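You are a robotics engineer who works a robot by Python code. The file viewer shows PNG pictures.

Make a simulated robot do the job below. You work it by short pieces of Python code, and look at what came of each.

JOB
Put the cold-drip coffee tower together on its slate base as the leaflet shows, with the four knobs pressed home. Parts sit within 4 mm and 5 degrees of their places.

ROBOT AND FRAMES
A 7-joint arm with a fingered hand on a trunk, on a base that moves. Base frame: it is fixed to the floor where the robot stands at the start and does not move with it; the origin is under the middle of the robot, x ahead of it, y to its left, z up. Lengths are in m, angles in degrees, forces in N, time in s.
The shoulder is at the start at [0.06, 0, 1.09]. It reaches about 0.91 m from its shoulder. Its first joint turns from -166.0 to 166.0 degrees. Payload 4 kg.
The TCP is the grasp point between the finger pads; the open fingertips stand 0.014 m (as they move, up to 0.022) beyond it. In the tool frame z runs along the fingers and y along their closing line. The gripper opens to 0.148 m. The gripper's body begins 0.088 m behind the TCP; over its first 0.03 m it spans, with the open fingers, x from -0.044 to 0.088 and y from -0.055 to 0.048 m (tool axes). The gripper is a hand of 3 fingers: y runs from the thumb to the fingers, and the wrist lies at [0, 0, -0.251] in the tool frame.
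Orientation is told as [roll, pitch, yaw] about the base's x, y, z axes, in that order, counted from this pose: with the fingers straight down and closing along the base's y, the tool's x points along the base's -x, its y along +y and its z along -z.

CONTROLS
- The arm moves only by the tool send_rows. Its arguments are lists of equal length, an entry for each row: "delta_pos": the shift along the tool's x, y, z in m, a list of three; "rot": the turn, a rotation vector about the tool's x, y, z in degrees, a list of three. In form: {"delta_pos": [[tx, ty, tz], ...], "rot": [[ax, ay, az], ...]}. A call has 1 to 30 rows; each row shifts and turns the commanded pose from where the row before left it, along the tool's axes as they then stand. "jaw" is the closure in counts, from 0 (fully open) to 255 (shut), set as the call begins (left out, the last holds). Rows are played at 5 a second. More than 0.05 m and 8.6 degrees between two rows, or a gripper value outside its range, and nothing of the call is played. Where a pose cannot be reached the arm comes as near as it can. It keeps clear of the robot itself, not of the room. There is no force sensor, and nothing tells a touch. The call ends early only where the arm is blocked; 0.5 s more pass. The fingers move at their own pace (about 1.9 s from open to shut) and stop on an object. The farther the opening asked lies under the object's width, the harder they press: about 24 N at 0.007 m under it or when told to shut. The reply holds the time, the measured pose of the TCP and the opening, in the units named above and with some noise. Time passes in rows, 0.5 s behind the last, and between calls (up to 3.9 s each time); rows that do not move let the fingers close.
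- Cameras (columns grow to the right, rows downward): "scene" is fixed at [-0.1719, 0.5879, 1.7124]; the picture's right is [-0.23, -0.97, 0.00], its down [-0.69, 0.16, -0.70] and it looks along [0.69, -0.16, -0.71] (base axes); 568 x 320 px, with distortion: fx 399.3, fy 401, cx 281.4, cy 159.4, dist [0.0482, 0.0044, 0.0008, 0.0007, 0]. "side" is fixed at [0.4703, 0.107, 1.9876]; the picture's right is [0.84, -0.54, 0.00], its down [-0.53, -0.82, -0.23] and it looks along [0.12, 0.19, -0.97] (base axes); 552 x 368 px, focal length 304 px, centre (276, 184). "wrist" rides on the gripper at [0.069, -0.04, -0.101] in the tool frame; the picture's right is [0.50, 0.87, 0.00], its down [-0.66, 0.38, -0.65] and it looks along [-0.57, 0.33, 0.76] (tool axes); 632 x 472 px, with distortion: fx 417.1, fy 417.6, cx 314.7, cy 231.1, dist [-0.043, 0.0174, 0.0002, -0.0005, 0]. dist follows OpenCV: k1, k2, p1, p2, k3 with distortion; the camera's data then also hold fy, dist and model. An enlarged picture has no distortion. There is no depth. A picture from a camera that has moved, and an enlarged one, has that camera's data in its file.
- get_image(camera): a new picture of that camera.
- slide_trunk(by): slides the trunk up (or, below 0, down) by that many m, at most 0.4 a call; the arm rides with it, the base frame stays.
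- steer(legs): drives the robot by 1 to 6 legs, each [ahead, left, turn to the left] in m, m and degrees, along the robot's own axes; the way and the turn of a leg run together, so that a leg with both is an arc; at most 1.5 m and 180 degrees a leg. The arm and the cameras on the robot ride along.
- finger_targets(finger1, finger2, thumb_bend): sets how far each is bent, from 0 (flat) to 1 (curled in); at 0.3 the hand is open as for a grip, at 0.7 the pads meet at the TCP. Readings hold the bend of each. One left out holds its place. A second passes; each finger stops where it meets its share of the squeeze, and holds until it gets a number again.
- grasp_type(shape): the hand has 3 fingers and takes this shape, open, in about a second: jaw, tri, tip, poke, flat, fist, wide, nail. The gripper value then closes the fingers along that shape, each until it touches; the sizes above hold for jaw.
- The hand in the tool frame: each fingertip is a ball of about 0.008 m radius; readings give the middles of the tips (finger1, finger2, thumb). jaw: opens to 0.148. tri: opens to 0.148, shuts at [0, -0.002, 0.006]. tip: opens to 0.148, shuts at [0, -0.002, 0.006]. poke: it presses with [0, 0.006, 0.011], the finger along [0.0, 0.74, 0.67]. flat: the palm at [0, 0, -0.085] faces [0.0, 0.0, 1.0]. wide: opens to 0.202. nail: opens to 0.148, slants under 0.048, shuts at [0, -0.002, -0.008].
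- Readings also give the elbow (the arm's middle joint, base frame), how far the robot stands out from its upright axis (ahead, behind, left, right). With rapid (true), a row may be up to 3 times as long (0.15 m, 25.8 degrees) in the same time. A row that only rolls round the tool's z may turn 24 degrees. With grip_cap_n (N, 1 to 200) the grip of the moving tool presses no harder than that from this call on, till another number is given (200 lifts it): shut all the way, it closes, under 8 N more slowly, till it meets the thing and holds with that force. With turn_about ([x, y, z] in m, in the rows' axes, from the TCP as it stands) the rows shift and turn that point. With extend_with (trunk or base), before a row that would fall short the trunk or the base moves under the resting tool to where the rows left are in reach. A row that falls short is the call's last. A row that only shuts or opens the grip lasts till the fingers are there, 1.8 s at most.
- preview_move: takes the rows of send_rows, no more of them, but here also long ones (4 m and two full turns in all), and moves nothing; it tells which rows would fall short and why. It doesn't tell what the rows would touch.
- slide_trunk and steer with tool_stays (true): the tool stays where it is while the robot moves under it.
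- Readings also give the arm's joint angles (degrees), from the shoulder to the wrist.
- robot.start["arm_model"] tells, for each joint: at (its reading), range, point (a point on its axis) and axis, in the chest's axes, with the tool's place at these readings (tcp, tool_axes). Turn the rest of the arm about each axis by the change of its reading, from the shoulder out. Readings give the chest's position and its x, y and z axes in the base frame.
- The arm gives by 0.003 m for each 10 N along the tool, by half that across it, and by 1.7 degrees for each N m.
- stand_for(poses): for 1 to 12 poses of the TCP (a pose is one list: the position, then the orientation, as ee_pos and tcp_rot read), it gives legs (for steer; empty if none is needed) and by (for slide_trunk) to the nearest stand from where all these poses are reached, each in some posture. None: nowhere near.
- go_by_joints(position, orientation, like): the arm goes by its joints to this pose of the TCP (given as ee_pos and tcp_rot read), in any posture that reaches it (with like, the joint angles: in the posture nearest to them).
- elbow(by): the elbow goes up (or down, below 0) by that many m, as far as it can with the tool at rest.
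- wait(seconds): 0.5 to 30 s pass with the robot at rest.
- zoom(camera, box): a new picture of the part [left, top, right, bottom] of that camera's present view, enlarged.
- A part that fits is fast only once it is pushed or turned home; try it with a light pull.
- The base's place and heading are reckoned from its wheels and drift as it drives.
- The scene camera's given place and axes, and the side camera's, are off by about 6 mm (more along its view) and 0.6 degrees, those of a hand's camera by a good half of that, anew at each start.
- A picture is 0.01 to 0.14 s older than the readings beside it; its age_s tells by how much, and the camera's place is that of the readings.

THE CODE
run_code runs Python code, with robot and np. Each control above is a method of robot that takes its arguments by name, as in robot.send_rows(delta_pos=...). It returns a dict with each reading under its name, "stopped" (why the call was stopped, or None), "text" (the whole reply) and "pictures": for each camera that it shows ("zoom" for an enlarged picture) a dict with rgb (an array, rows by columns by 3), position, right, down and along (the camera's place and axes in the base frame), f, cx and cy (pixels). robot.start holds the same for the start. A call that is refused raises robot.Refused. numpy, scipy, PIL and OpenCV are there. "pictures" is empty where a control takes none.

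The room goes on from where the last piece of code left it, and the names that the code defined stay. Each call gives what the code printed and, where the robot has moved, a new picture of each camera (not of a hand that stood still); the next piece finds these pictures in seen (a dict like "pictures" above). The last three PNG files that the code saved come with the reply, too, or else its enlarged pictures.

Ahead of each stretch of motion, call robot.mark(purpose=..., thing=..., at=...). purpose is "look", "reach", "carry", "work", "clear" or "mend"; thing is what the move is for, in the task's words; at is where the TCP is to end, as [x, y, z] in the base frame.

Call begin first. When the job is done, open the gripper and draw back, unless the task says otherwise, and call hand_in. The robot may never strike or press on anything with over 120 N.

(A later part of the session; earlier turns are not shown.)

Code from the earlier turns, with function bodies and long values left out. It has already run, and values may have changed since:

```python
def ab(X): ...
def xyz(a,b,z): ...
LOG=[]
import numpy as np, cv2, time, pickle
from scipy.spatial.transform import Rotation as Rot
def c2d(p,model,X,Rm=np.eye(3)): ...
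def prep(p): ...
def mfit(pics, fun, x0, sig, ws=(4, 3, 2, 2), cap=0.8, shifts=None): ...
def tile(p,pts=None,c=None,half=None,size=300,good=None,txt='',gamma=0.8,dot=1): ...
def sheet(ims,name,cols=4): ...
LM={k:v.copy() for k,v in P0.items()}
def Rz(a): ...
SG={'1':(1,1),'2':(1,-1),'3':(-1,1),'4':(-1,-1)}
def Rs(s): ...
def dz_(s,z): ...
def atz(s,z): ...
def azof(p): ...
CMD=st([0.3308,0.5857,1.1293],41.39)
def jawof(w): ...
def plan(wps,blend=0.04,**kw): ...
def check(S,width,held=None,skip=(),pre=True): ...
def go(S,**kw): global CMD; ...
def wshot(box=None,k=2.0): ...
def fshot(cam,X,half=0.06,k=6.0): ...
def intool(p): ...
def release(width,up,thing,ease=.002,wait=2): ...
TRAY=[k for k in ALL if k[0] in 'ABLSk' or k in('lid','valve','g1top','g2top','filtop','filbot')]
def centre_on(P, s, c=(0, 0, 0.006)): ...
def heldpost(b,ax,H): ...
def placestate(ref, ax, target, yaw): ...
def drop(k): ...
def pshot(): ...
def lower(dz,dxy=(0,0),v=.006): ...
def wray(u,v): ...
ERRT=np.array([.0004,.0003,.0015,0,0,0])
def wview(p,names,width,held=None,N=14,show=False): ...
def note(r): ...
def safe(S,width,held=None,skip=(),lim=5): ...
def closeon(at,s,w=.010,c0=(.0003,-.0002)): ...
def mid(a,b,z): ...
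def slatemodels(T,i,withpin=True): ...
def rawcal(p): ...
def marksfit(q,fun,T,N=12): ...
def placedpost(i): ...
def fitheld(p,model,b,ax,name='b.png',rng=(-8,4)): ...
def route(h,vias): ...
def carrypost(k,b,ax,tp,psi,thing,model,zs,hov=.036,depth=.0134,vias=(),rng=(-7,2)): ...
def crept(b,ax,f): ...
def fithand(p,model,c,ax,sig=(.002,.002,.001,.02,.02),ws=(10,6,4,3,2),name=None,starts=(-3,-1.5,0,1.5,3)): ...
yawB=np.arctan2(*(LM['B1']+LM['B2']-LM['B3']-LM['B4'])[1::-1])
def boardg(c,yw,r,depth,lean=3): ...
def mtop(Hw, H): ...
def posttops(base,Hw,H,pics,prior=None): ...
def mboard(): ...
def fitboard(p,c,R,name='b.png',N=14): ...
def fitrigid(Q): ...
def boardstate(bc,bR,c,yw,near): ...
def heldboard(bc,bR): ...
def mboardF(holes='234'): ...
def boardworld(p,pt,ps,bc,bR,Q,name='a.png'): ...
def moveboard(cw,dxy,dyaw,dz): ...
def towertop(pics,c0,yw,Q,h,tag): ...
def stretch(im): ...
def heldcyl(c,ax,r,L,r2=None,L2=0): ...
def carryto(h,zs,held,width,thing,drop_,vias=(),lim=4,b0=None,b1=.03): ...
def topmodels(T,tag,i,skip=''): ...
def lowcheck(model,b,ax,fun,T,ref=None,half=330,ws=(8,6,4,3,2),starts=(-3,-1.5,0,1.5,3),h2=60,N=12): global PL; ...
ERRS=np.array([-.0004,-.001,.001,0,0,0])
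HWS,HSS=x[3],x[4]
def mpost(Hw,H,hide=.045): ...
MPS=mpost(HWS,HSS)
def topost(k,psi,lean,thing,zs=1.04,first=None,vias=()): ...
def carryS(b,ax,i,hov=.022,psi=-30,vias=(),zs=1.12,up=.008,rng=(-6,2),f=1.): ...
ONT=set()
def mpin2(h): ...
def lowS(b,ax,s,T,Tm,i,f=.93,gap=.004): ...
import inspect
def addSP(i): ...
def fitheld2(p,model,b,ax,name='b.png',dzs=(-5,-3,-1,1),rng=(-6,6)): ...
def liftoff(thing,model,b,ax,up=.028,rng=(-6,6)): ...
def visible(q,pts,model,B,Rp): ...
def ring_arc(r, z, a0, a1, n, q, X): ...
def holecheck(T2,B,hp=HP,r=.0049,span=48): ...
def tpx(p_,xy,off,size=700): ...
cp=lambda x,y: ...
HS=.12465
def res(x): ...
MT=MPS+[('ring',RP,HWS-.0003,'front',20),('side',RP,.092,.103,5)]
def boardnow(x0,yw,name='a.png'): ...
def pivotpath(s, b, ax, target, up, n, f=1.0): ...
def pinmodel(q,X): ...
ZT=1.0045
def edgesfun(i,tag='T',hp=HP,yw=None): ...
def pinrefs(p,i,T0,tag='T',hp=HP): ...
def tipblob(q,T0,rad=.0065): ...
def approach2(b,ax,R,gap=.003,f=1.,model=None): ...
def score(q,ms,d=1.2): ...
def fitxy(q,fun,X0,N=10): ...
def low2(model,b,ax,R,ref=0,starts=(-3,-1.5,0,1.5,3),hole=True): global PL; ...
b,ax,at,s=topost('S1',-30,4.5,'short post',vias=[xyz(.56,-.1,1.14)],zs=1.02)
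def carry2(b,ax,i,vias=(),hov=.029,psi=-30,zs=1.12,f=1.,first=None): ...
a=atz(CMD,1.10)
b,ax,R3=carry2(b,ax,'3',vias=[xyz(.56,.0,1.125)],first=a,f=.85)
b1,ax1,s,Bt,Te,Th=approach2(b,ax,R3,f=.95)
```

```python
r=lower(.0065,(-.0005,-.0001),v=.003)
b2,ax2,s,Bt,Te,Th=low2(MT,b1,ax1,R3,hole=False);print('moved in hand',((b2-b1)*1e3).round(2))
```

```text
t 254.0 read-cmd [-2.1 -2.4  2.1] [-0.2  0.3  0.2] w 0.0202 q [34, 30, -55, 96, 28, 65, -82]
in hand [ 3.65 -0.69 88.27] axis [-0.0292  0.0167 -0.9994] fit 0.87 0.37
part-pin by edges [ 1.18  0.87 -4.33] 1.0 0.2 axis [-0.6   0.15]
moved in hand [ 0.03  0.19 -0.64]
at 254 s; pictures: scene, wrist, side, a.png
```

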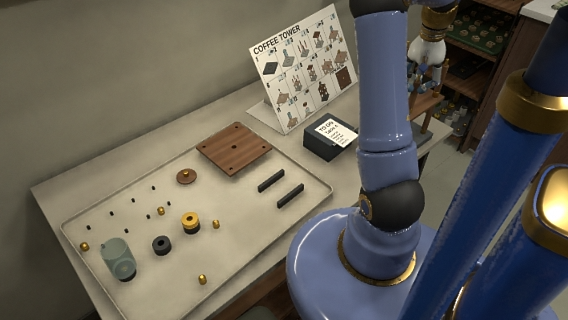

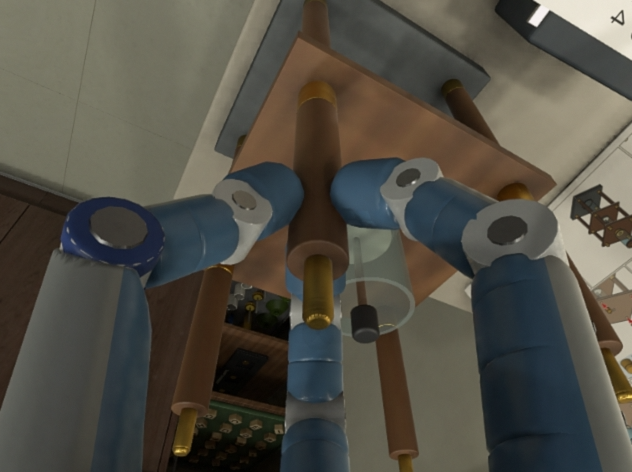

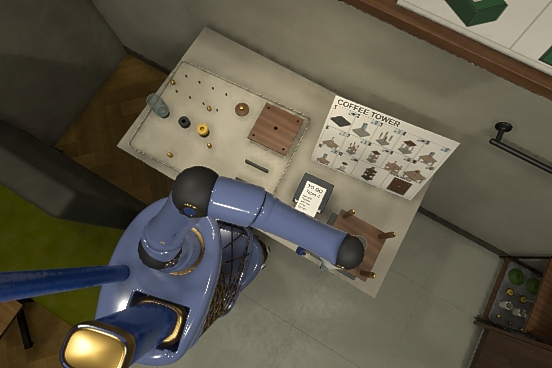

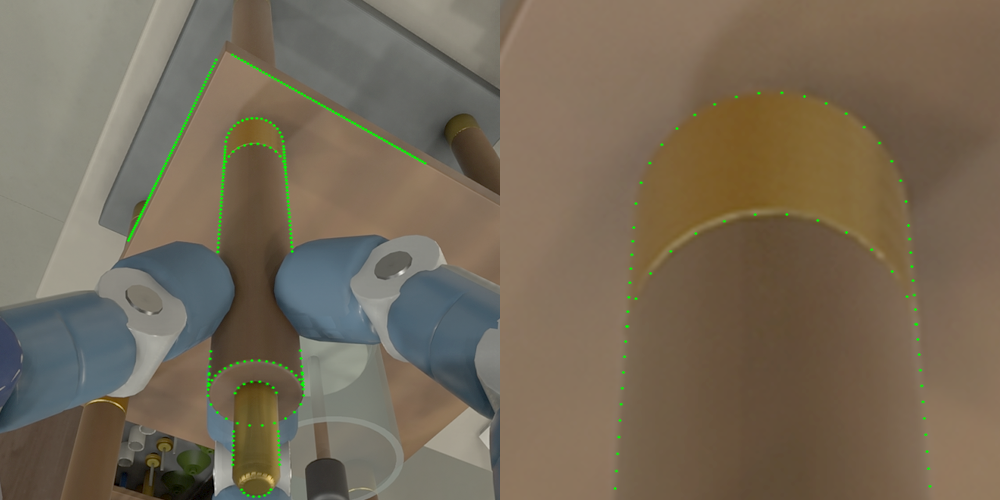

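```python
r=lower(.0045,(-.0003,-.0003),v=.003)
pA=PL
b3,ax3,s,Bt,Te,Th=low2(MT,b2,ax2,R3,hole=False);print('moved in hand',((b3-b1)*1e3).round(2))
if abs((b3-b1)[2])<.001 and np.linalg.norm((b3-b1)[:2])<.0012:
    r=lower(.0045,v=.003)
    b3,ax3,s,Bt,Te,Th=low2(MT,b3,ax3,R3,hole=False);print('moved in hand',((b3-b1)*1e3).round(2))
```

```text
t 254.7 read-cmd [-1.5 -3.1  0.9] [-0.3  0.3  0.2] w 0.0202 q [35, 31, -55, 96, 28, 64, -82]
in hand [ 3.68 -0.68 88.13] axis [-0.0285  0.0161 -0.9995] fit 0.85 0.36
part-pin by edges [ 0.89 -0.3  -9.69] 1.0 0.15 axis [-0.68  0.14]
moved in hand [ 0.06  0.2  -0.77]
t 255.5 read-cmd [-1.3 -1.5  2.3] [-0.4  0.2  0.2] w 0.0201 q [35, 31, -54, 97, 29, 63, -83]
in hand [ 3.83 -0.61 88.12] axis [-0.0295  0.0148 -0.9995] fit 0.88 0.38
part-pin by edges [  1.05   0.03 -13.8 ] 1.0 0.18 axis [-0.79  0.04]
moved in hand [ 0.21  0.27 -0.79]
at 256 s; pictures: scene, wrist, side, a.png
```

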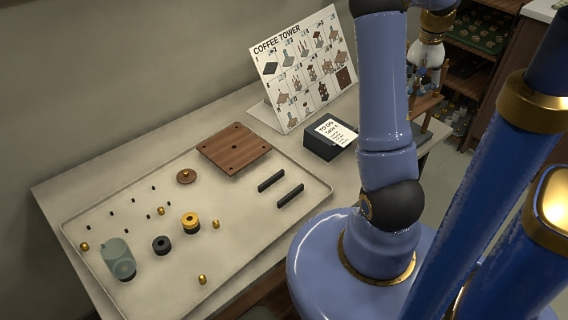

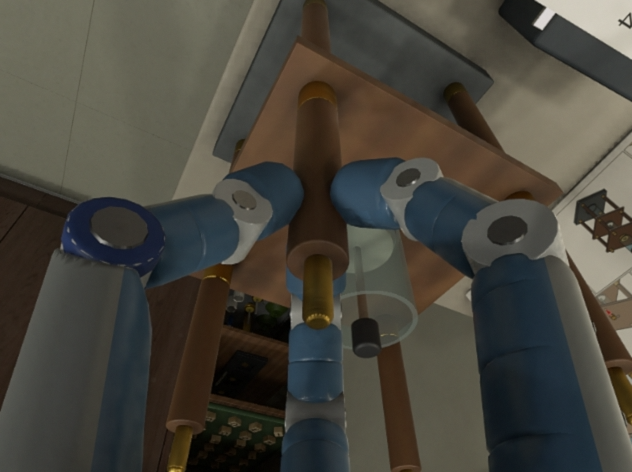

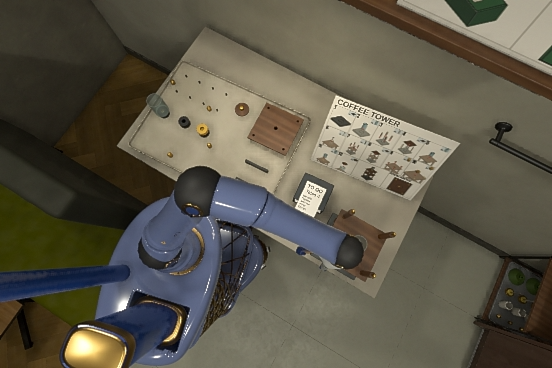

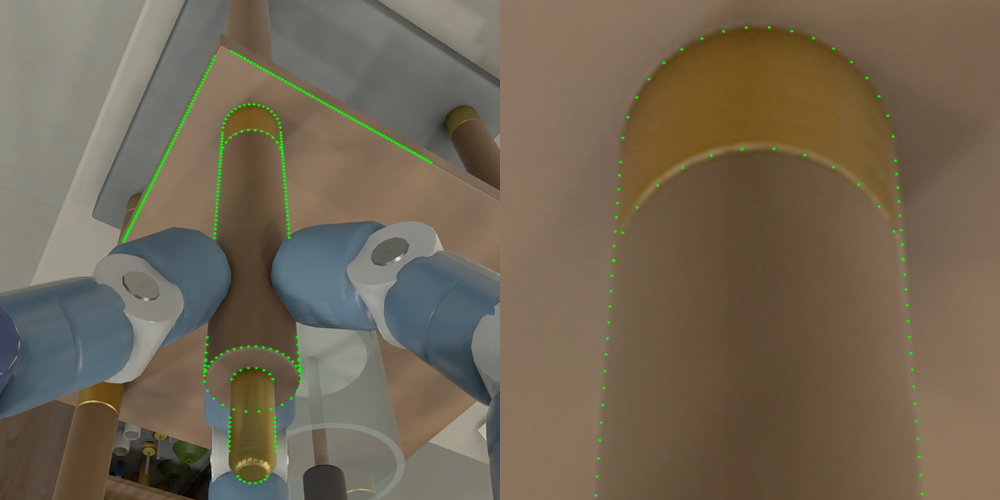

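```python
ONT.add('3');addSP('3')
r=release(.045,.064,'short post',ease=.0003)
print(TRAY,LM['Bc'],[LM['B'+i] for i in '1234'],SG,np.degrees(yawB) if abs(yawB)<7 else yawB)
print([ (l['time_s'],l['cmd'].round(4).tolist()) for l in LOG if abs(l['width']-.095)<.02])
```

```text
t 258.1 read-cmd [-2.2 -1.1  1.2] [-0.1  0.2  0.1] w 0.0463 q [34, 27, -56, 90, 24, 72, -79]
['k1', 'k2', 'k3', 'k4', 'g2top', 'valve', 'lid', 'Bc', 'B1', 'B2', 'B3', 'B4'] [0.7356 0.524  0.8569] [array([0.7582, 0.6146, 0.8569]), array([0.8262, 0.5014, 0.857 ]), array([0.6449, 0.5467, 0.857 ]), array([0.7129, 0.4335, 0.8569])] {'1': (1, 1), '2': (1, -1), '3': (-1, 1), '4': (-1, -1)} 30.944995007906574
[(7.4, [0.4528, 0.5275, 0.9788, -15.0, 0.0, 0.0]), (8.8, [0.4528, 0.5275, 0.9788, -15.0, 0.0, 0.0]), (9.4, [0.4528, 0.5275, 0.9788, -15.0, 0.0, 0.0]), (11.1, [0.5393, 0.5644, 0.9154, -19.9782, -0.2923, -0.1569]), (26.1, [0.694, 0.0017, 0.9931, -75.0023, 0.7353, 0.4756]), (102.5, [0.5691, 0.4721, 0.8812, -14.048, -0.7282, -2.9103]), (103.7, [0.5693, 0.4715, 0.8573, -14.048, -0.7282, -2.9103]), (104.9, [0.5676, 0.4682, 0.8563, -14.048, -0.7282, -2.9103]), (106.0, [0.5676, 0.4682, 0.8683, -14.048, -0.7282, -2.9103]), (107.5, [0.5676, 0.4682, 0.8683, -14.048, -0.7282, -2.9103]), (112.0, [0.7182, 0.0578, 1.0208, -18.0654, -0.3207, -3.0252]), (112.9, [0.7182, 0.0578, 1.0108, -17.7654, -0.3207, -3.0252]), (114.6, [0.7185, 0.0584, 0.989, -17.5654, -0.3207, -3.0252]), (117.3, [0.7185, 0.0584, 1.029, -17.5654, -0.3207, -3.0252])]
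at 258 s; pictures: scene, wrist, side
```

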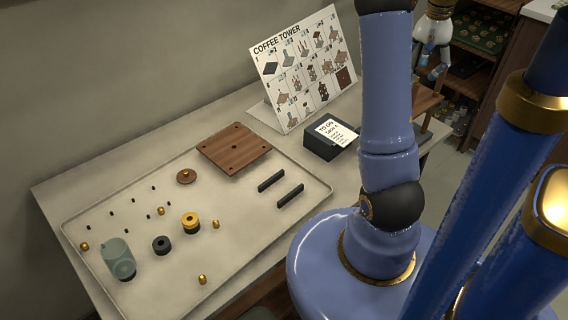

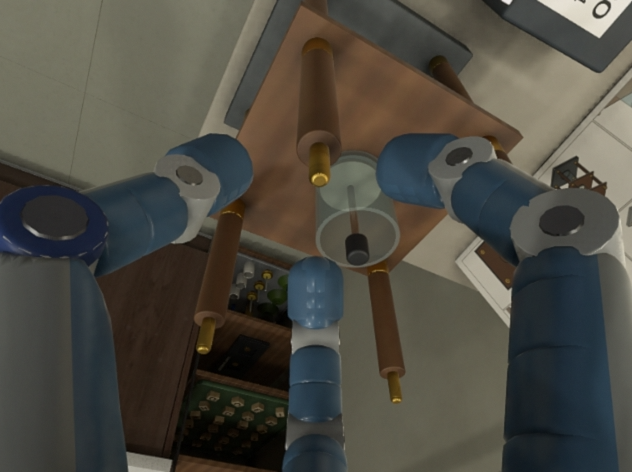

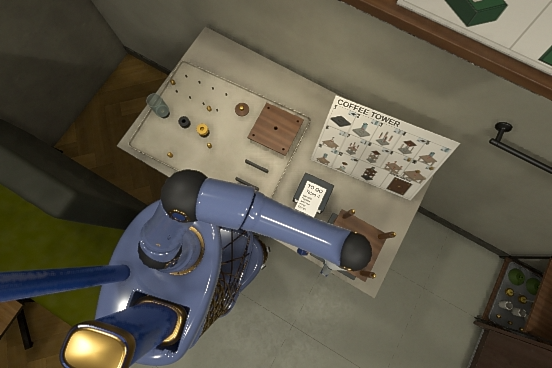

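```python
pt=fshot('side',LM['Bc'],.125);ps=fshot('scene',LM['Bc'],.14);prep(pt);prep(ps)
m=mboardF();x,sd,fr,rms=mfit([pt,ps],lambda x:[(m,x[:3],Rot.from_rotvec(x[3:]).as_matrix()@Rz(np.radians(yawB)))],[*LM['Bc'],0,0,0],[.002,.002,.001,.003,.003,.01],(4,3,2,1.5))
print((x[:3]-LM['Bc'])*1e3,np.degrees(x[3:]),fr,rms)
sheet([tile(p_,c2d(p_,m,x[:3],Rz(np.radians(yawB)+x[5]))[0],size=500,gamma=.7) for p_ in(pt,ps)],'a.png')
gB=boardg(LM['Bc'],np.radians(yawB),.058,.002)-ERRT;hB=dz_(gB,.025);print(gB)
v1=atz(CMD+(hB-CMD)*.25,1.15);v1[:3]=xyz(.56,-.13,1.145)
v2=hB.copy();v2[:3]=hB[:3]+[-.03,-.01,.10]
S=plan([v1,v2,hB],[.1,.07],slow=lambda D:np.where(np.linalg.norm(D[:,:3]-hB[:3],axis=1)<.04,.02,1));check(S,.1);print(CMD)
```

```text
[-0.0951  0.0081  0.4607] [0.0167 0.0161 0.1364] 0.22826086956521738 0.41346784765146716
[  0.7759   0.5653   0.8564 -44.4599  -2.1012  -2.1412]
rows 20 reach 0.433..0.634 psi -71..-30 clear [(7.7, 'B', 20, 14), (28.2, 'SP3', 2, 29), (41.0, 'tray', 20, 14), (67.3, 'filter', 0, 29)]
[  0.6083   0.0302   1.1412 -63.8232   2.048   -1.3034]
at 258 s; pictures: a.png
```

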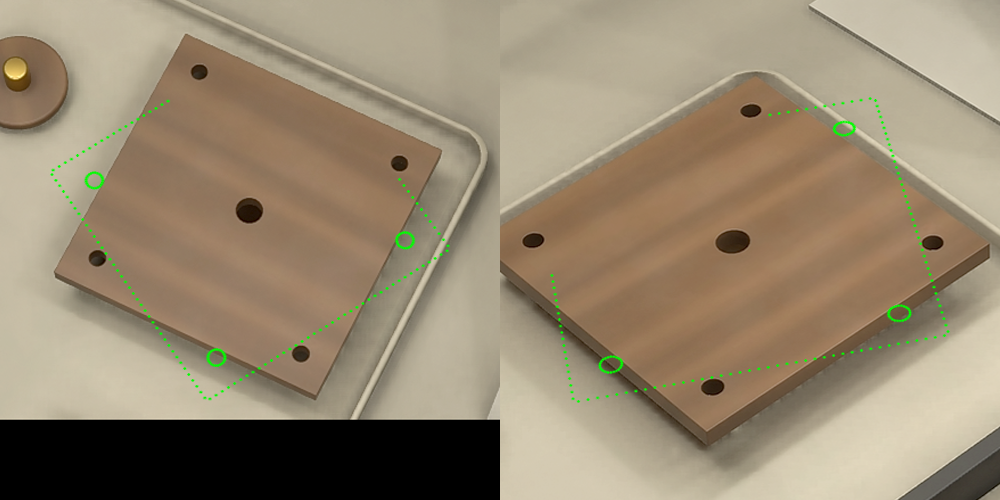

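```python
print(yawB)
x,sd,fr,rms=mfit([pt,ps],lambda x:[(m,x[:3],Rot.from_rotvec(x[3:]).as_matrix()@Rz(yawB))],[*LM['Bc'],0,0,0],[.002,.002,.001,.003,.003,.01],(4,3,2,1.5))
print((x[:3]-LM['Bc'])*1e3,np.degrees(x[3:]),fr,rms)
sheet([tile(p_,c2d(p_,m,x[:3],Rz(yawB+x[5]))[0],size=500,gamma=.7) for p_ in(pt,ps)],'a.png')
gB=boardg(LM['Bc'],yawB,.058,.002)-ERRT;hB=dz_(gB,.025);print(gB)
v1=atz(CMD+(hB-CMD)*.25,1.15);v1[:3]=xyz(.56,-.13,1.145)
v2=hB.copy();v2[:3]=hB[:3]+[-.03,-.01,.10]
S=plan([v1,v2,hB],[.1,.07],slow=lambda D:np.where(np.linalg.norm(D[:,:3]-hB[:3],axis=1)<.04,.02,1));check(S,.1);check(np.array([gB,gB]),.1,skip=('B',))
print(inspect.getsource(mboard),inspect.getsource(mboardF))
```

```text
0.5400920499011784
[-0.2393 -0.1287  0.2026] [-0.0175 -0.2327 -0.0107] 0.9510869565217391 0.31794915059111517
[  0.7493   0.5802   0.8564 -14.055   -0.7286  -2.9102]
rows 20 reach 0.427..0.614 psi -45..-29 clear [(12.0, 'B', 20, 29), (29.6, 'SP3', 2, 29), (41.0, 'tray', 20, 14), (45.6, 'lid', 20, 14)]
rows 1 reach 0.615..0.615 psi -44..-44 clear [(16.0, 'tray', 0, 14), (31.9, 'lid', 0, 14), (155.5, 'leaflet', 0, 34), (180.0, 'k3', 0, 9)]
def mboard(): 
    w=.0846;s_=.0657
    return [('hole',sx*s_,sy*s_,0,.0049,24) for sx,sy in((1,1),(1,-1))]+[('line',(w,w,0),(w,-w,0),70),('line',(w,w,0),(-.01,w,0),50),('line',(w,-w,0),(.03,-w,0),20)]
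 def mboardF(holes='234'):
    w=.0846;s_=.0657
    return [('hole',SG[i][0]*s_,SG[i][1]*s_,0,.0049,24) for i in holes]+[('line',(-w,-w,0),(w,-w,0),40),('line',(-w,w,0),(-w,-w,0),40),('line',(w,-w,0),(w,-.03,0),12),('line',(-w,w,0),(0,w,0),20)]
at 258 s; pictures: a.png
```

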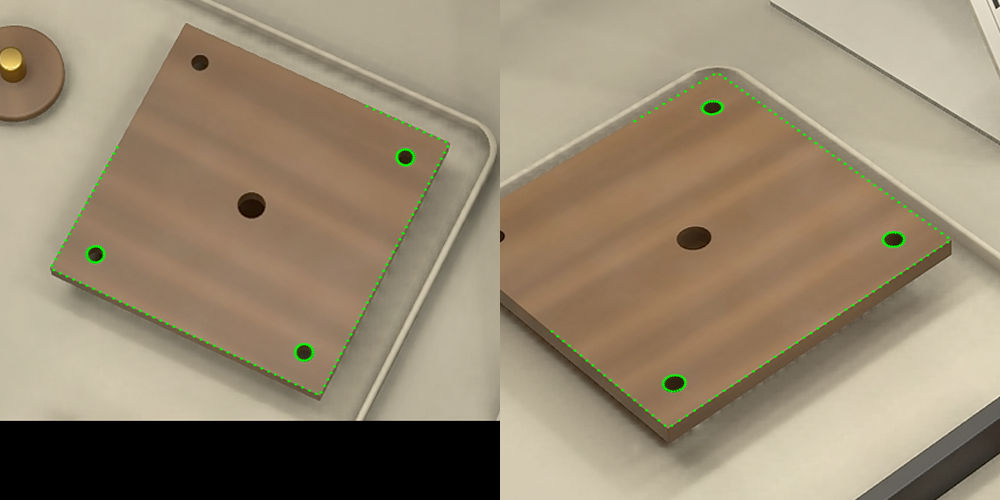

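```python
robot.mark(purpose='reach',thing='second board',at=gB[:3].tolist())
r=go(S,jaw=jawof(.100));print(r['fingertips'])
p=wshot();n,s=wview(p,TRAY,.1,show=True)
g=centre_on(LM['Bc']-[0,0,.0025],s,(0,-.058,.006));print(g-gB)
bc0=Rs(s).T@(LM['Bc']-s[:3]);bR0=Rs(s).T@Rz(yawB);bc,bR=fitboard(p,bc0,bR0);print((bc-bc0)*1e3)
```

```text
t 262.7 read-cmd [ 0.5 -1.7  1.2] [-0.1  0.2 -0. ] w 0.0971 q [0, 66, -27, 57, 25, 63, -58]
[[0.0498, 0.0282, 0.0062], [-0.0504, 0.0299, 0.0058], [-0.0003, -0.058, 0.0061]]
w38 ['B1', 'B2'] of 11 max px 0.1 true-cmd [1.5 0.1 1.1] [-0.09  0.14 -0.05]
[-0.001   0.0002 -0.0001  0.      0.      0.    ]
board in hand [  1.46 -56.84  27.79] fit 0.95 0.31 sd [0.08 0.16 0.43] normal [-0.0057 -0.0508 -0.9987] x [-0.7053  0.7082 -0.0319]
   tips on the board [[26.8, 95.0, 17.0], [98.7, 25.2, 17.9], [1.1, -1.2, 21.7]]
[ 0.3415  0.05   -0.8168]
at 263 s; pictures: scene, wrist, side, v.png, b.png
```

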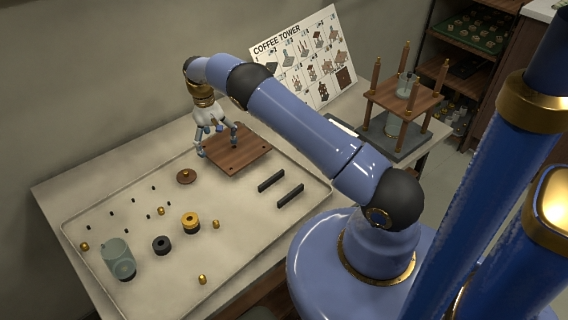

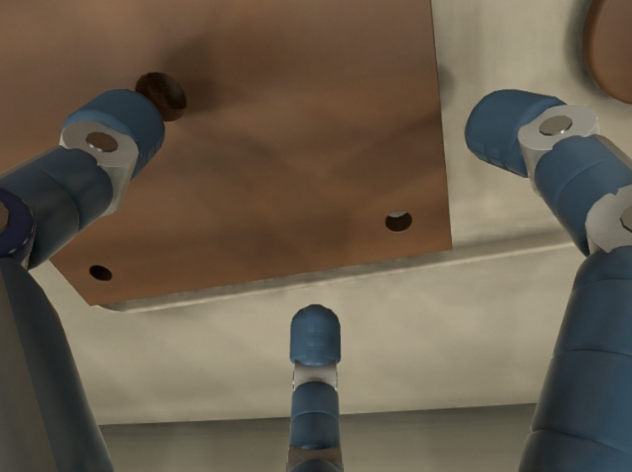

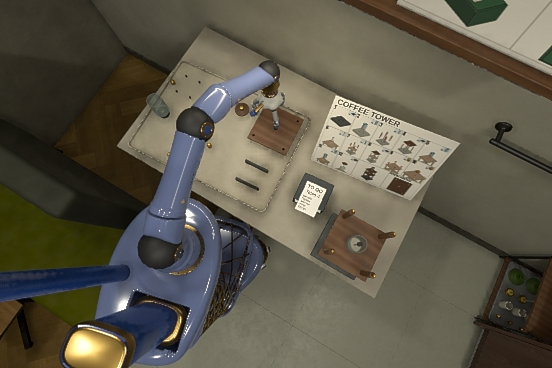

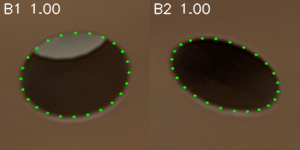

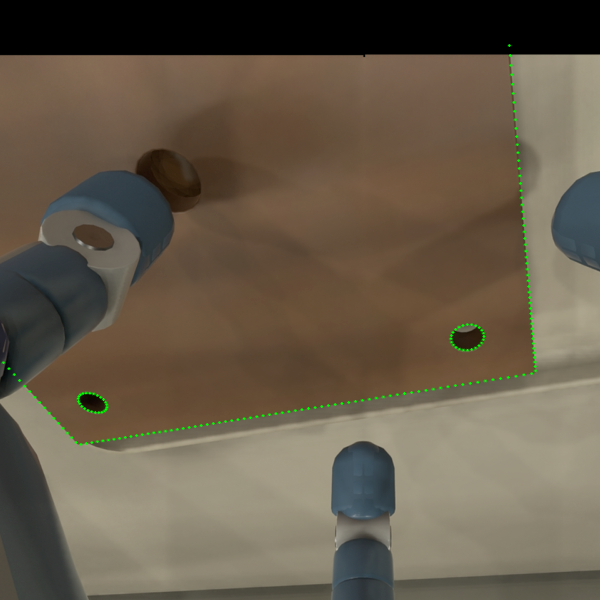

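```python
ptT=fshot('side',LM['Tc']+[0,0,.06],.15);psT=fshot('scene',LM['Tc']+[0,0,.06],.16)
BASE2={i:np.r_[LM['T'+i][:2]+[.0003,-.0005],.9912] for i in '1234'}
Q2=posttops(BASE2,HWS,HS,[ptT,psT]);QC2,QY2=fitrigid(Q2);print(QC2,np.degrees(QY2))
for i in '1234':print(i,((Q2[i]-QC2-Rz(QY2)@(np.r_[SG[i],0]*.0657))*1e3).round(2))
g=CMD.copy();g[:3]+=[-.0013,.0003,-.0245]
r=go(plan([dz_(g,.012),g],.008,v=.008,acc=.004))
p=wshot();bc,bR=fitboard(p,bc+Rs(s).T@[.0013,-.0003,.0245],bR)
```

```text
1 foot [ 1.1  0.3 -0.3] tilt [-0.   -0.02] top-nominal [ 1.07  0.29 -0.35] 0.85 0.31
2 foot [ 0.1  0.3 -0.1] tilt [-0.14  0.07] top-nominal [-0.18  0.46 -0.15] 0.76 0.29
3 foot [ 0.4  0.5 -0.3] tilt [ 0.08 -0.09] top-nominal [ 0.53  0.32 -0.33] 0.82 0.33
4 foot [-0.5  0.7 -0.2] tilt [-0.11  0.04] top-nominal [-0.78  0.79 -0.19] 0.81 0.37
[0.6982 0.0017 1.1156] 27.28254230924001
1 [ 0.02  0.29 -0.09]
2 [-0.13 -0.    0.1 ]
3 [ 0.34 -0.32 -0.08]
4 [-0.23  0.03  0.06]
t 264.0 read-cmd [ 0.3 -1.6  3.4] [-0.1  0.  -0.2] w 0.0971 q [0, 69, -27, 57, 27, 61, -59]
board in hand [ -0.41 -57.53   5.6 ] fit 0.57 0.23 sd [0.22 0.44 1.62] normal [ 0.0071 -0.0647 -0.9979] x [-0.7081  0.7043 -0.0507]
   tips on the board [[24.8, 96.0, -5.8], [97.0, 26.5, -6.2], [-0.4, -0.3, -0.5]]
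at 264 s; pictures: scene, wrist, side, a.png, b.png
```

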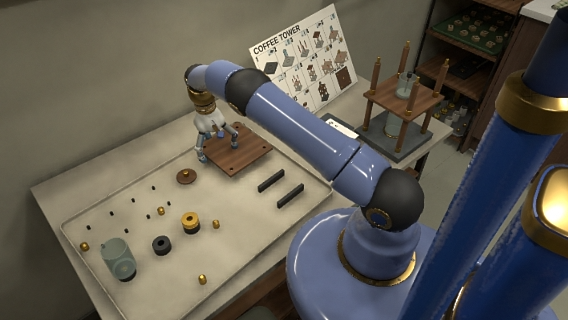

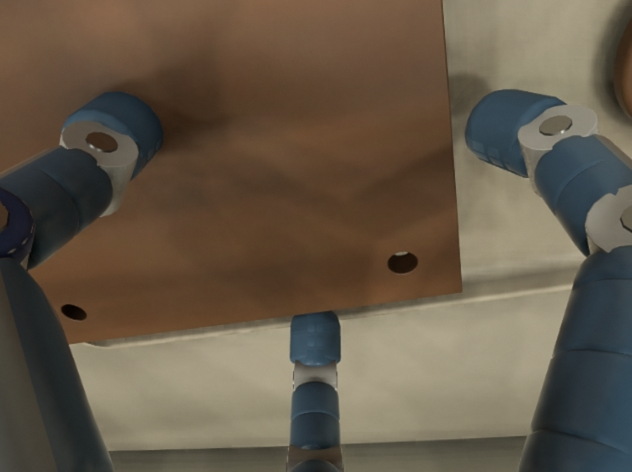

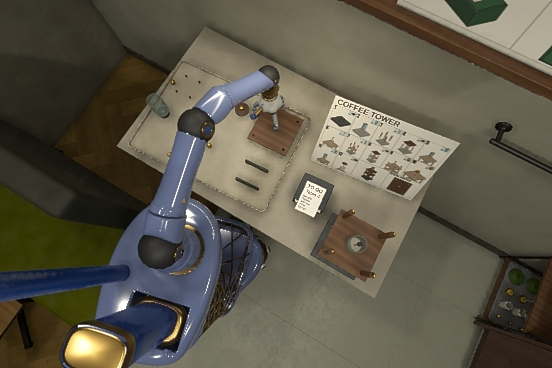

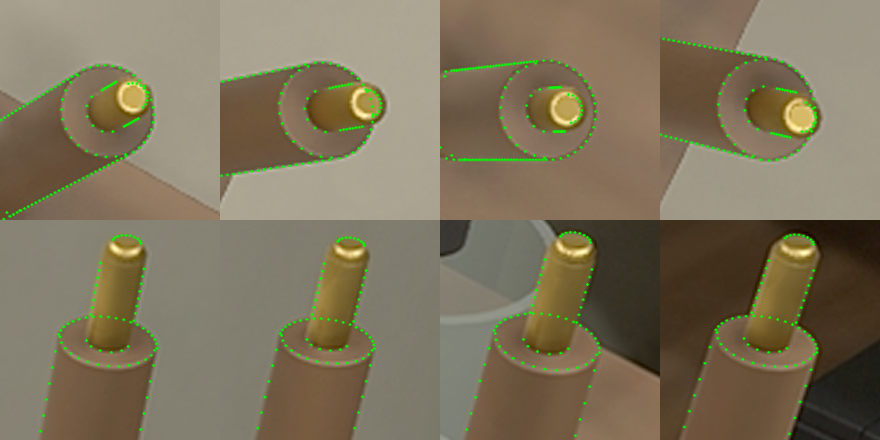

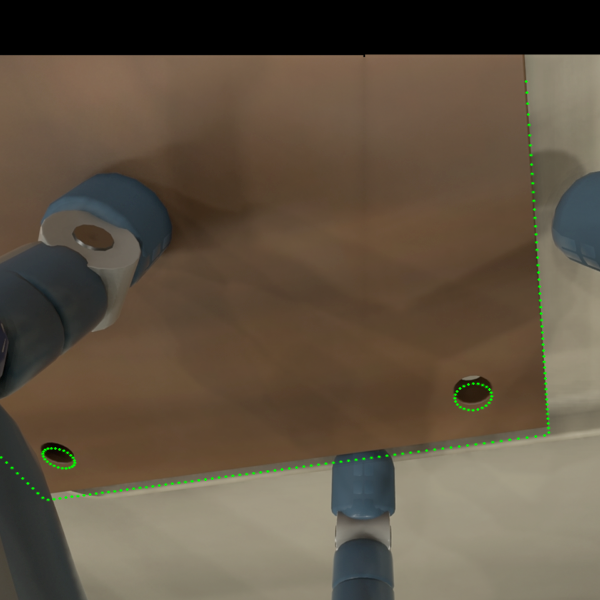

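```python
def fitboard2(p,c,R,name='b.png'):
    q=intool(p);prep(p);q['_g']=p['_g'];m=mboard();best=None
    for dz in(-4,-2,0,2,4):
      for dy in(-2,0,2):
        c0=c+np.array([0,dy,dz])*1e-3;f=lambda x:[(m,x[:3],R@Rot.from_rotvec(x[3:]).as_matrix())]
        x,sd,fr,rms=mfit([q],f,[*c0,0,0,0],[.003,.003,.003,.02,.02,.02],(8,5,3,2));sc=score(q,f(x))
        if best is None or sc>best[0]:best=(sc,x[:3].copy(),f(x)[0][2])
    return fitboard(p,best[1],best[2],name,N=5)
bc,bR=fitboard2(p,bc,bR0)
```

```text
board in hand [  0.86 -58.9    5.32] fit 0.9 0.3 sd [0.09 0.14 0.37] normal [-0.0066 -0.0519 -0.9986] x [-0.7064  0.7071 -0.0321]
   tips on the board [[27.0, 96.0, -5.7], [99.0, 26.3, -4.7], [1.4, -0.2, -0.8]]
at 264 s; pictures: b.png
```

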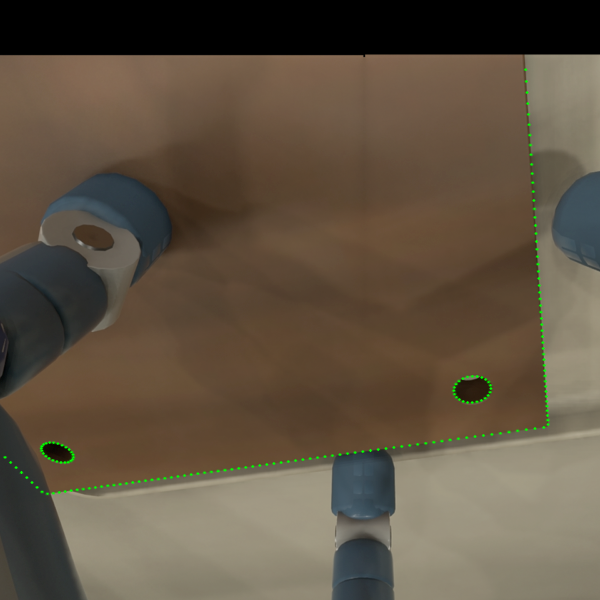

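```python
g=CMD.copy();d=Rs(CMD)@np.array([.0008,-.0038,0]);g[:2]+=d[:2];g[2]-=.001
r=go(np.array([CMD,(CMD+g)/2,g,g]),jaw=jawof(.088));print(r['fingertips'])
p=wshot();bc,bR=fitboard2(p,bc+[-.0008,.0038,-.001],bR)
```

```text
t 265.1 read-cmd [-0.4 -2.3  3.5] [-0.2  0.2  0. ] w 0.0897 q [0, 68, -27, 58, 27, 60, -59]
[[0.0455, 0.0271, 0.0058], [-0.0451, 0.0267, 0.0054], [-0.0002, -0.0525, 0.0063]]
board in hand [  0.76 -56.48   4.07] fit 0.87 0.28 sd [0.1  0.15 0.38] normal [-0.0071 -0.0487 -0.9988] x [-0.7075  0.7061 -0.0294]
   tips on the board [[27.3, 90.6, -6.1], [91.1, 26.3, -5.0], [3.4, 2.0, -2.4]]
at 265 s; pictures: scene, wrist, side, b.png
```

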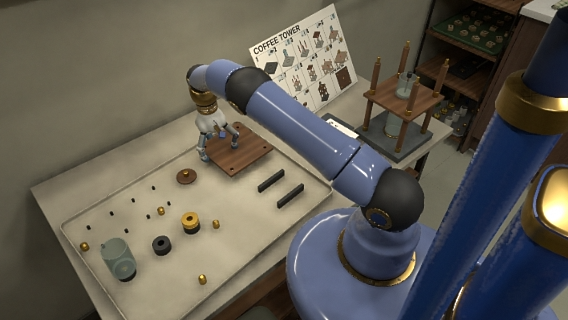

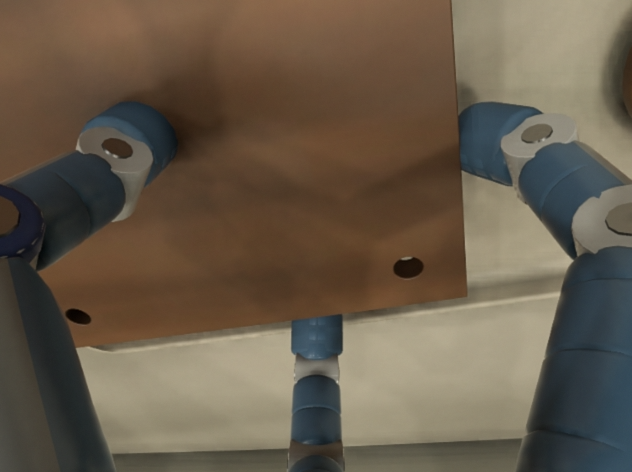

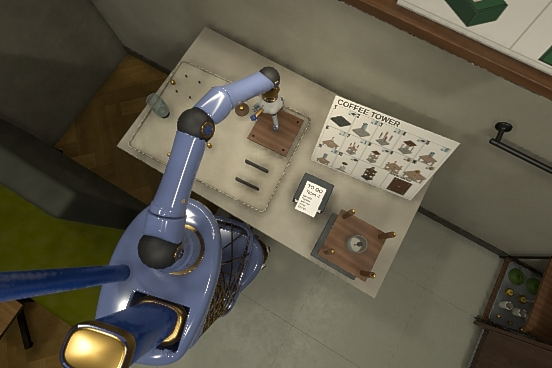

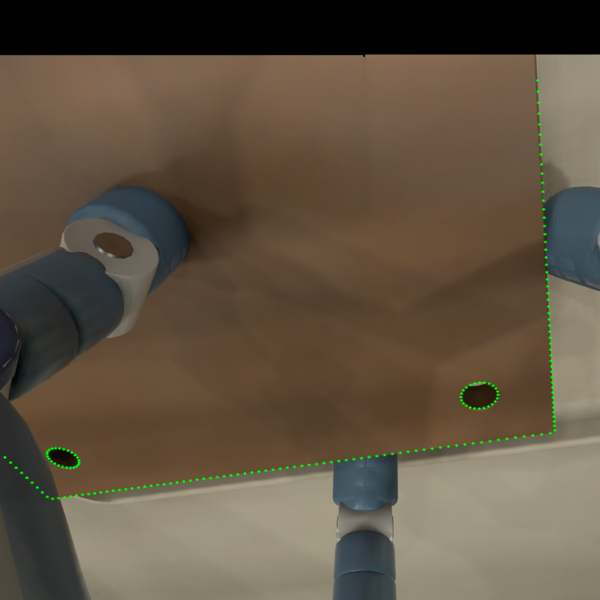

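```python
print([(l['time_s'],l['width'],l['fingertips']) for l in LOG if 104<l['time_s']<113])
robot.mark(purpose='carry',thing='second board',at=dz_(CMD,.012)[:3].tolist())
r=go(plan([dz_(CMD,.012)],v=.004,acc=.002));print(r['fingertips'])
p=wshot();bc,bR=fitboard2(p,bc,bR)
```

```text
[(104.9, 0.0901, [[0.0443, 0.0264, 0.0057], [-0.0439, 0.0265, 0.0062], [0.0001, -0.0541, 0.0067]]), (106.0, 0.09, [[0.0443, 0.0264, 0.0057], [-0.0453, 0.0251, 0.0057], [0.0005, -0.0562, 0.0051]]), (107.5, 0.0901, [[0.0443, 0.0264, 0.0057], [-0.0451, 0.0244, 0.0048], [0.0005, -0.0562, 0.0051]]), (112.0, 0.0905, [[0.0458, 0.025, 0.0063], [-0.0451, 0.0244, 0.0048], [0.0005, -0.0562, 0.0051]]), (112.9, 0.0904, [[0.0458, 0.025, 0.0063], [-0.0451, 0.0244, 0.0048], [0.0005, -0.0562, 0.0051]])]
t 266.4 read-cmd [-0.1 -1.7  1.6] [-0.1  0.2  0.1] w 0.0899 q [0, 67, -27, 59, 26, 61, -59]
[[0.0456, 0.026, 0.0065], [-0.0451, 0.0267, 0.0054], [0.0011, -0.0546, 0.0056]]
board in hand [  0.75 -56.95   4.59] fit 0.88 0.27 sd [0.1  0.15 0.37] normal [-0.0075 -0.0486 -0.9988] x [-0.7052  0.7084 -0.0291]
   tips on the board [[27.1, 90.1, -6.3], [91.6, 26.4, -4.5], [1.4, 1.9, -1.1]]
at 266 s; pictures: scene, wrist, side, b.png
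```

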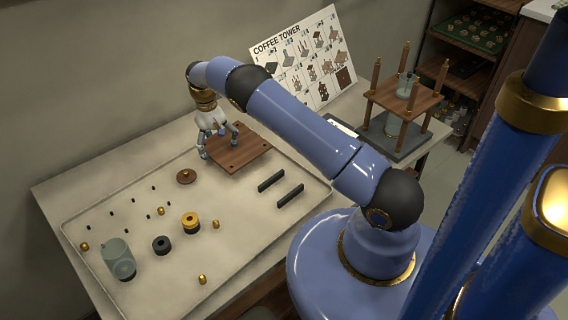

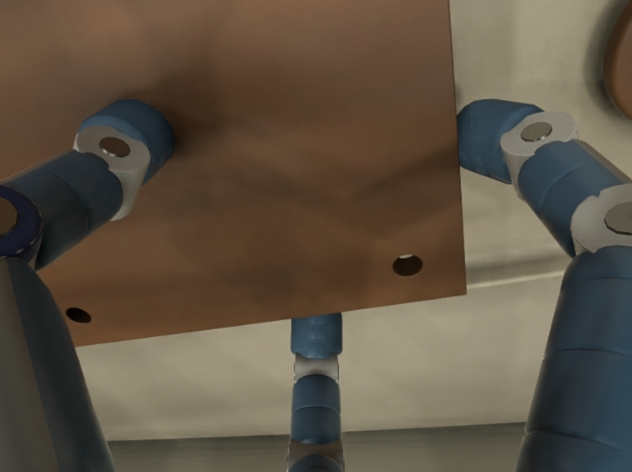

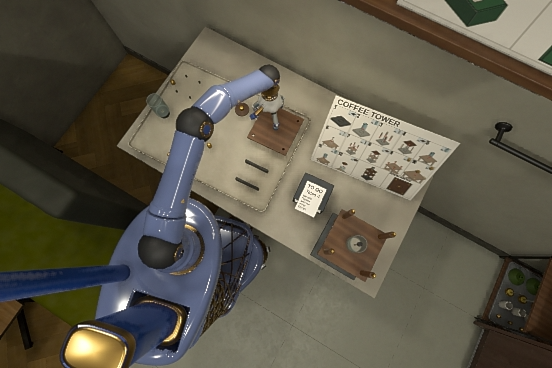

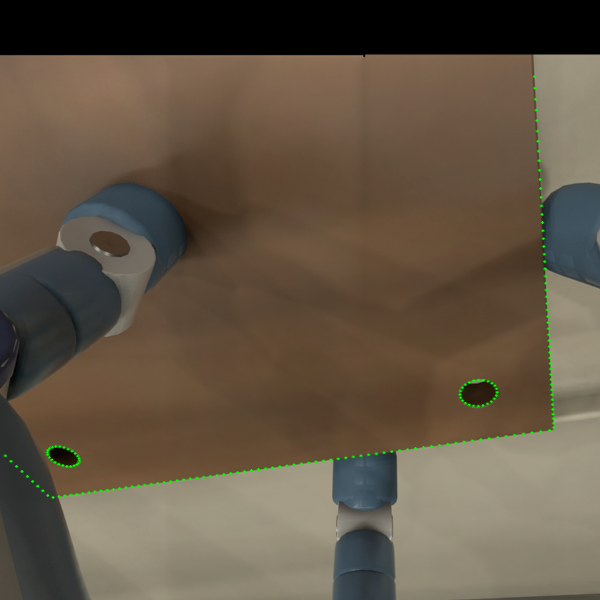

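```python
for k in('B','Bc','B1','B2','B3','B4'): drop(k)
h=boardstate(bc+[0,-.001,0],bR,QC2+[0,0,.008+.0103],QY2,-18)-ERRS;print(h,ab(CMD[:3]),ab(h[:3]))
v1=CMD.copy();v1[2]=.95
v2=CMD+(h-CMD)*.4;v2[:3]=xyz(.75,.16,1.16)
v3=CMD+(h-CMD)*.9;v3[:3]=h[:3]+[0,0,.028]
S=plan([v1,v2,v3,h],[.07,.12,.024],v=.036,acc=.01);check(S[1:],.09,heldboard(bc,bR))
S_=S[:-4];check(S_[1:],.09,heldboard(bc,bR),skip=('tray',))
```

```text
[  0.7171   0.0578   1.1347 -17.877   -0.444   -2.7839] [0.9278 0.1705 0.8679] [ 0.6637 -0.2776  1.1347]
rows 24 reach 0.493..0.610 psi -44..6 clear [(7.0, 'SP1', 24, 'held'), (7.5, 'SP2', 24, 'held'), (7.7, 'SP3', 24, 'held'), (8.4, 'SP4', 24, 'held')]
rows 20 reach 0.493..0.610 psi -44..1 clear [(34.0, 'SP1', 18, 'held'), (34.6, 'SP3', 19, 'held'), (46.0, 'lid', 0, 14), (56.4, 'SP4', 20, 'held')]
at 266 s; pictures: none, as the robot has not moved
```

```python
robot.mark(purpose='carry',thing='second board',at=dz_(h,-.028)[:3].tolist())
r=go(S);print(r['fingertips'])
p=wshot();bc,bR=fitboard2(p,bc,bR)
pt=fshot('side',QC2,.125);ps=fshot('scene',QC2,.14);cw,Rw,s=boardworld(p,pt,ps,bc,bR,Q2)
```

```text
t 271.9 read-cmd [-3.1 -1.7  1. ] [ 0.2 -0.1  0. ] w 0.0901 q [41, 40, -43, 65, 24, 81, -111]
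[[0.0456, 0.026, 0.0065], [-0.0451, 0.0255, 0.0067], [-0.0007, -0.0547, 0.0062]]
board in hand [  0.76 -57.52   5.63] fit 0.83 0.32 sd [0.1  0.15 0.39] normal [-0.0069 -0.0606 -0.9981] x [-0.7074  0.7058 -0.0379]
   tips on the board [[27.2, 90.6, -6.2], [91.0, 26.1, -5.8], [3.0, 0.9, -0.7]]
centre [0.6993 0.0013 1.1323] wrist est [ 1.64 -1.4  -0.46] rot [-0.03 -0.25  0.05] fit 0.83 0.31 euler [ 0.25 -0.64 27.26]
  hole 1 underside - pin tip [ 1.2  -0.57  8.05]
  hole 2 underside - pin tip [ 1.29 -0.31  7.29]
  hole 3 underside - pin tip [0.85 0.09 6.58]
  hole 4 underside - pin tip [ 1.38 -0.29  5.87]
at 272 s; pictures: scene, wrist, side, b.png, a.png
```

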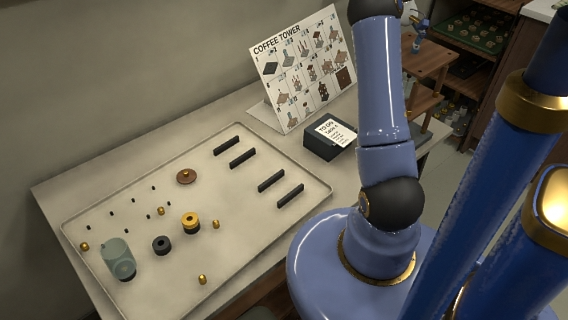

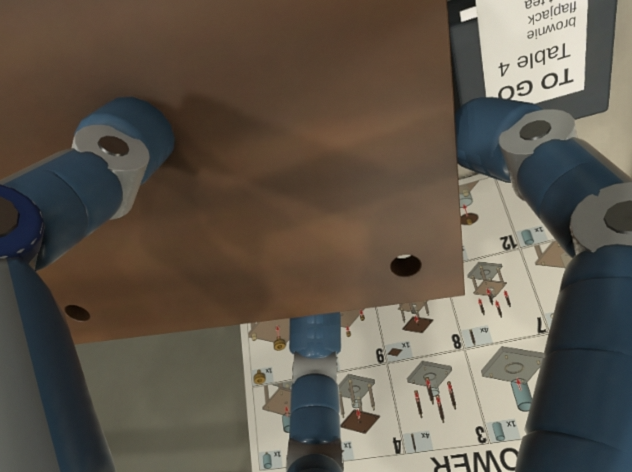

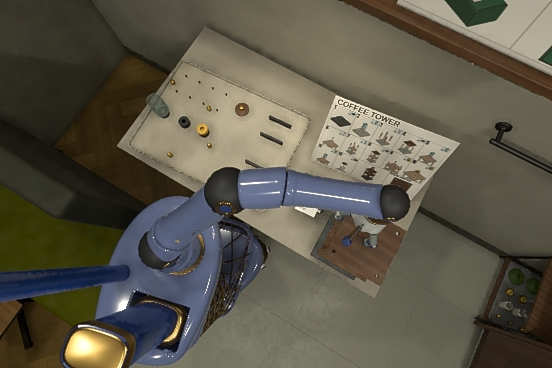

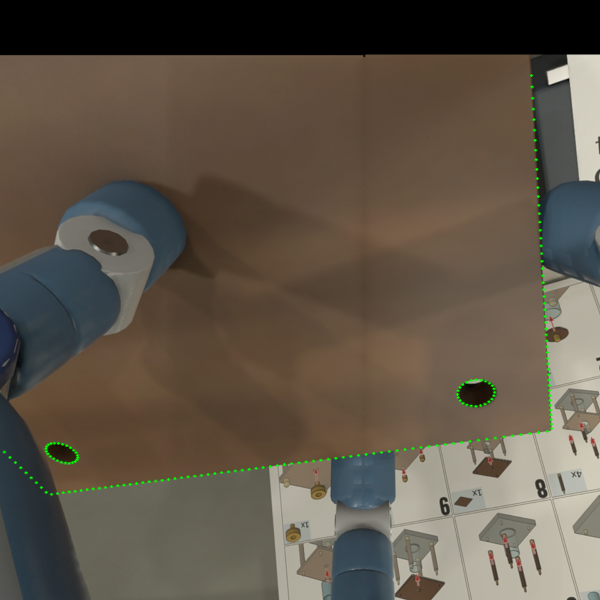

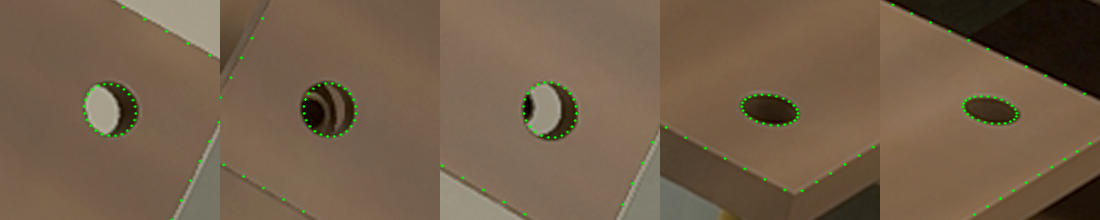

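```python
r=moveboard(cw,(-.0011,.0003),0,.004)
p=wshot();bc,bR=fitboard2(p,bc,bR)
pt=fshot('side',QC2,.125);ps=fshot('scene',QC2,.14);cw,Rw,s=boardworld(p,pt,ps,bc,bR,Q2)
```

```text
t 272.8 read-cmd [-1.1 -2.   1.5] [ 0.1 -0.1 -0.2] w 0.0909 q [41, 40, -43, 66, 24, 81, -111]
board in hand [  0.8  -57.48   5.82] fit 0.81 0.32 sd [0.1  0.15 0.4 ] normal [-0.0049 -0.0645 -0.9979] x [-0.7075  0.7054 -0.0421]
   tips on the board [[27.2, 90.5, -6.3], [91.0, 26.1, -6.0], [3.0, 0.9, -0.6]]
centre [0.6981 0.0014 1.1291] wrist est [ 2.37 -1.85  0.71] rot [-0.19 -0.33  0.02] fit 0.83 0.31 euler [ 0.19 -0.98 27.27]
  hole 1 underside - pin tip [ 0.09 -0.52  5.18]
  hole 2 underside - pin tip [ 0.22 -0.25  4.54]
  hole 3 underside - pin tip [-0.23  0.12  2.91]
  hole 4 underside - pin tip [ 0.33 -0.25  2.32]
at 273 s; pictures: scene, wrist, side, b.png, a.png
```

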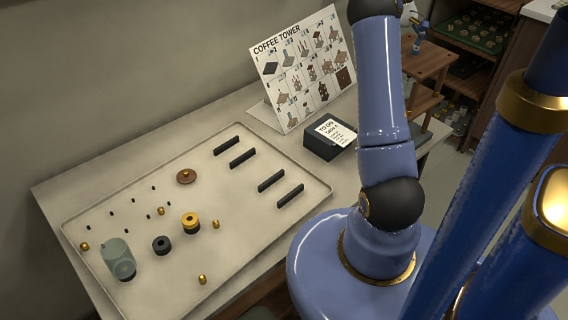

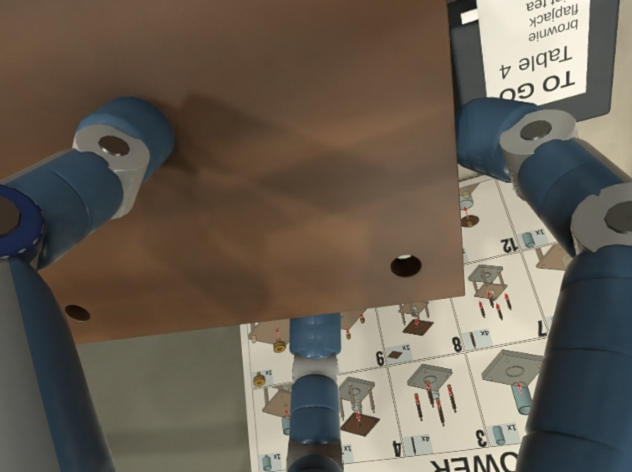

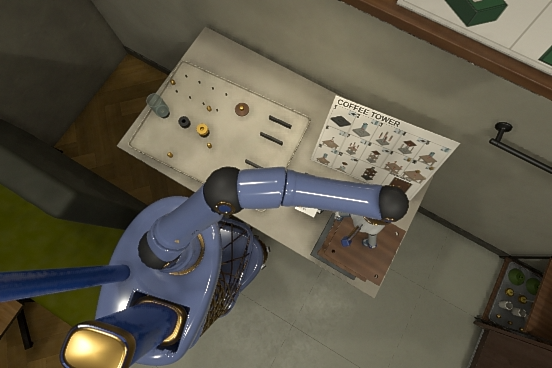

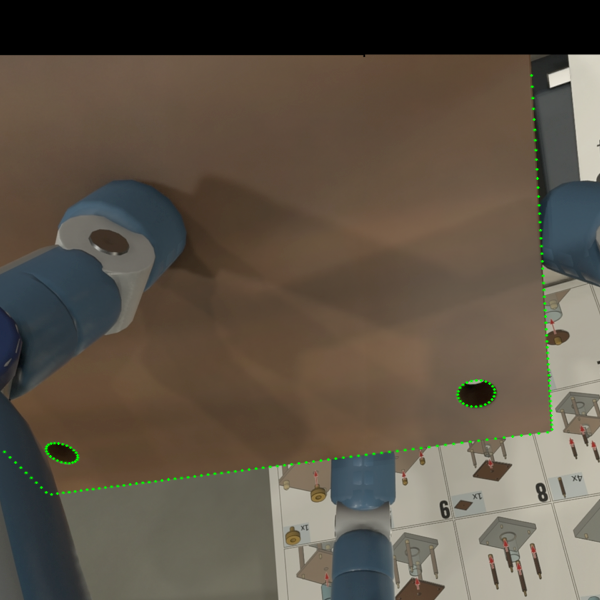

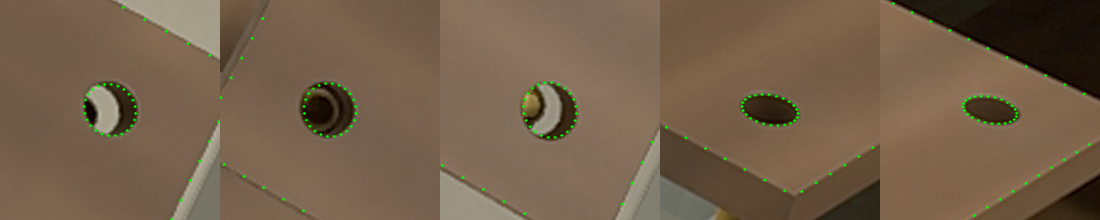

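```python
r=lower(.009,v=.003)
p=wshot();bc,bR=fitboard2(p,bc,bR)
pt=fshot('side',QC2,.125);ps=fshot('scene',QC2,.14);cw,Rw,s=boardworld(p,pt,ps,bc,bR,Q2)
```

```text
t 274.1 read-cmd [-0.8 -1.7  1. ] [ 0.1 -0.1 -0.2] w 0.0907 q [41, 41, -43, 67, 24, 79, -112]
board in hand [  0.72 -57.65   5.47] fit 0.84 0.31 sd [0.1  0.15 0.4 ] normal [-0.0051 -0.0599 -0.9982] x [-0.7079  0.7053 -0.0387]
   tips on the board [[27.2, 90.7, -6.3], [91.0, 26.3, -6.0], [3.1, 1.0, -0.9]]
centre [0.6987 0.002  1.1199] wrist est [ 0.23 -0.25 -1.79] rot [-0.08 -0.39  0.04] fit 0.81 0.32 euler [ 0.04 -0.83 27.2 ]
  hole 1 underside - pin tip [ 0.78  0.06 -4.41]
  hole 2 underside - pin tip [ 0.76  0.27 -4.68]
  hole 3 underside - pin tip [ 0.38  0.84 -6.33]
  hole 4 underside - pin tip [ 0.79  0.41 -6.56]
at 274 s; pictures: scene, wrist, side, b.png, a.png
```

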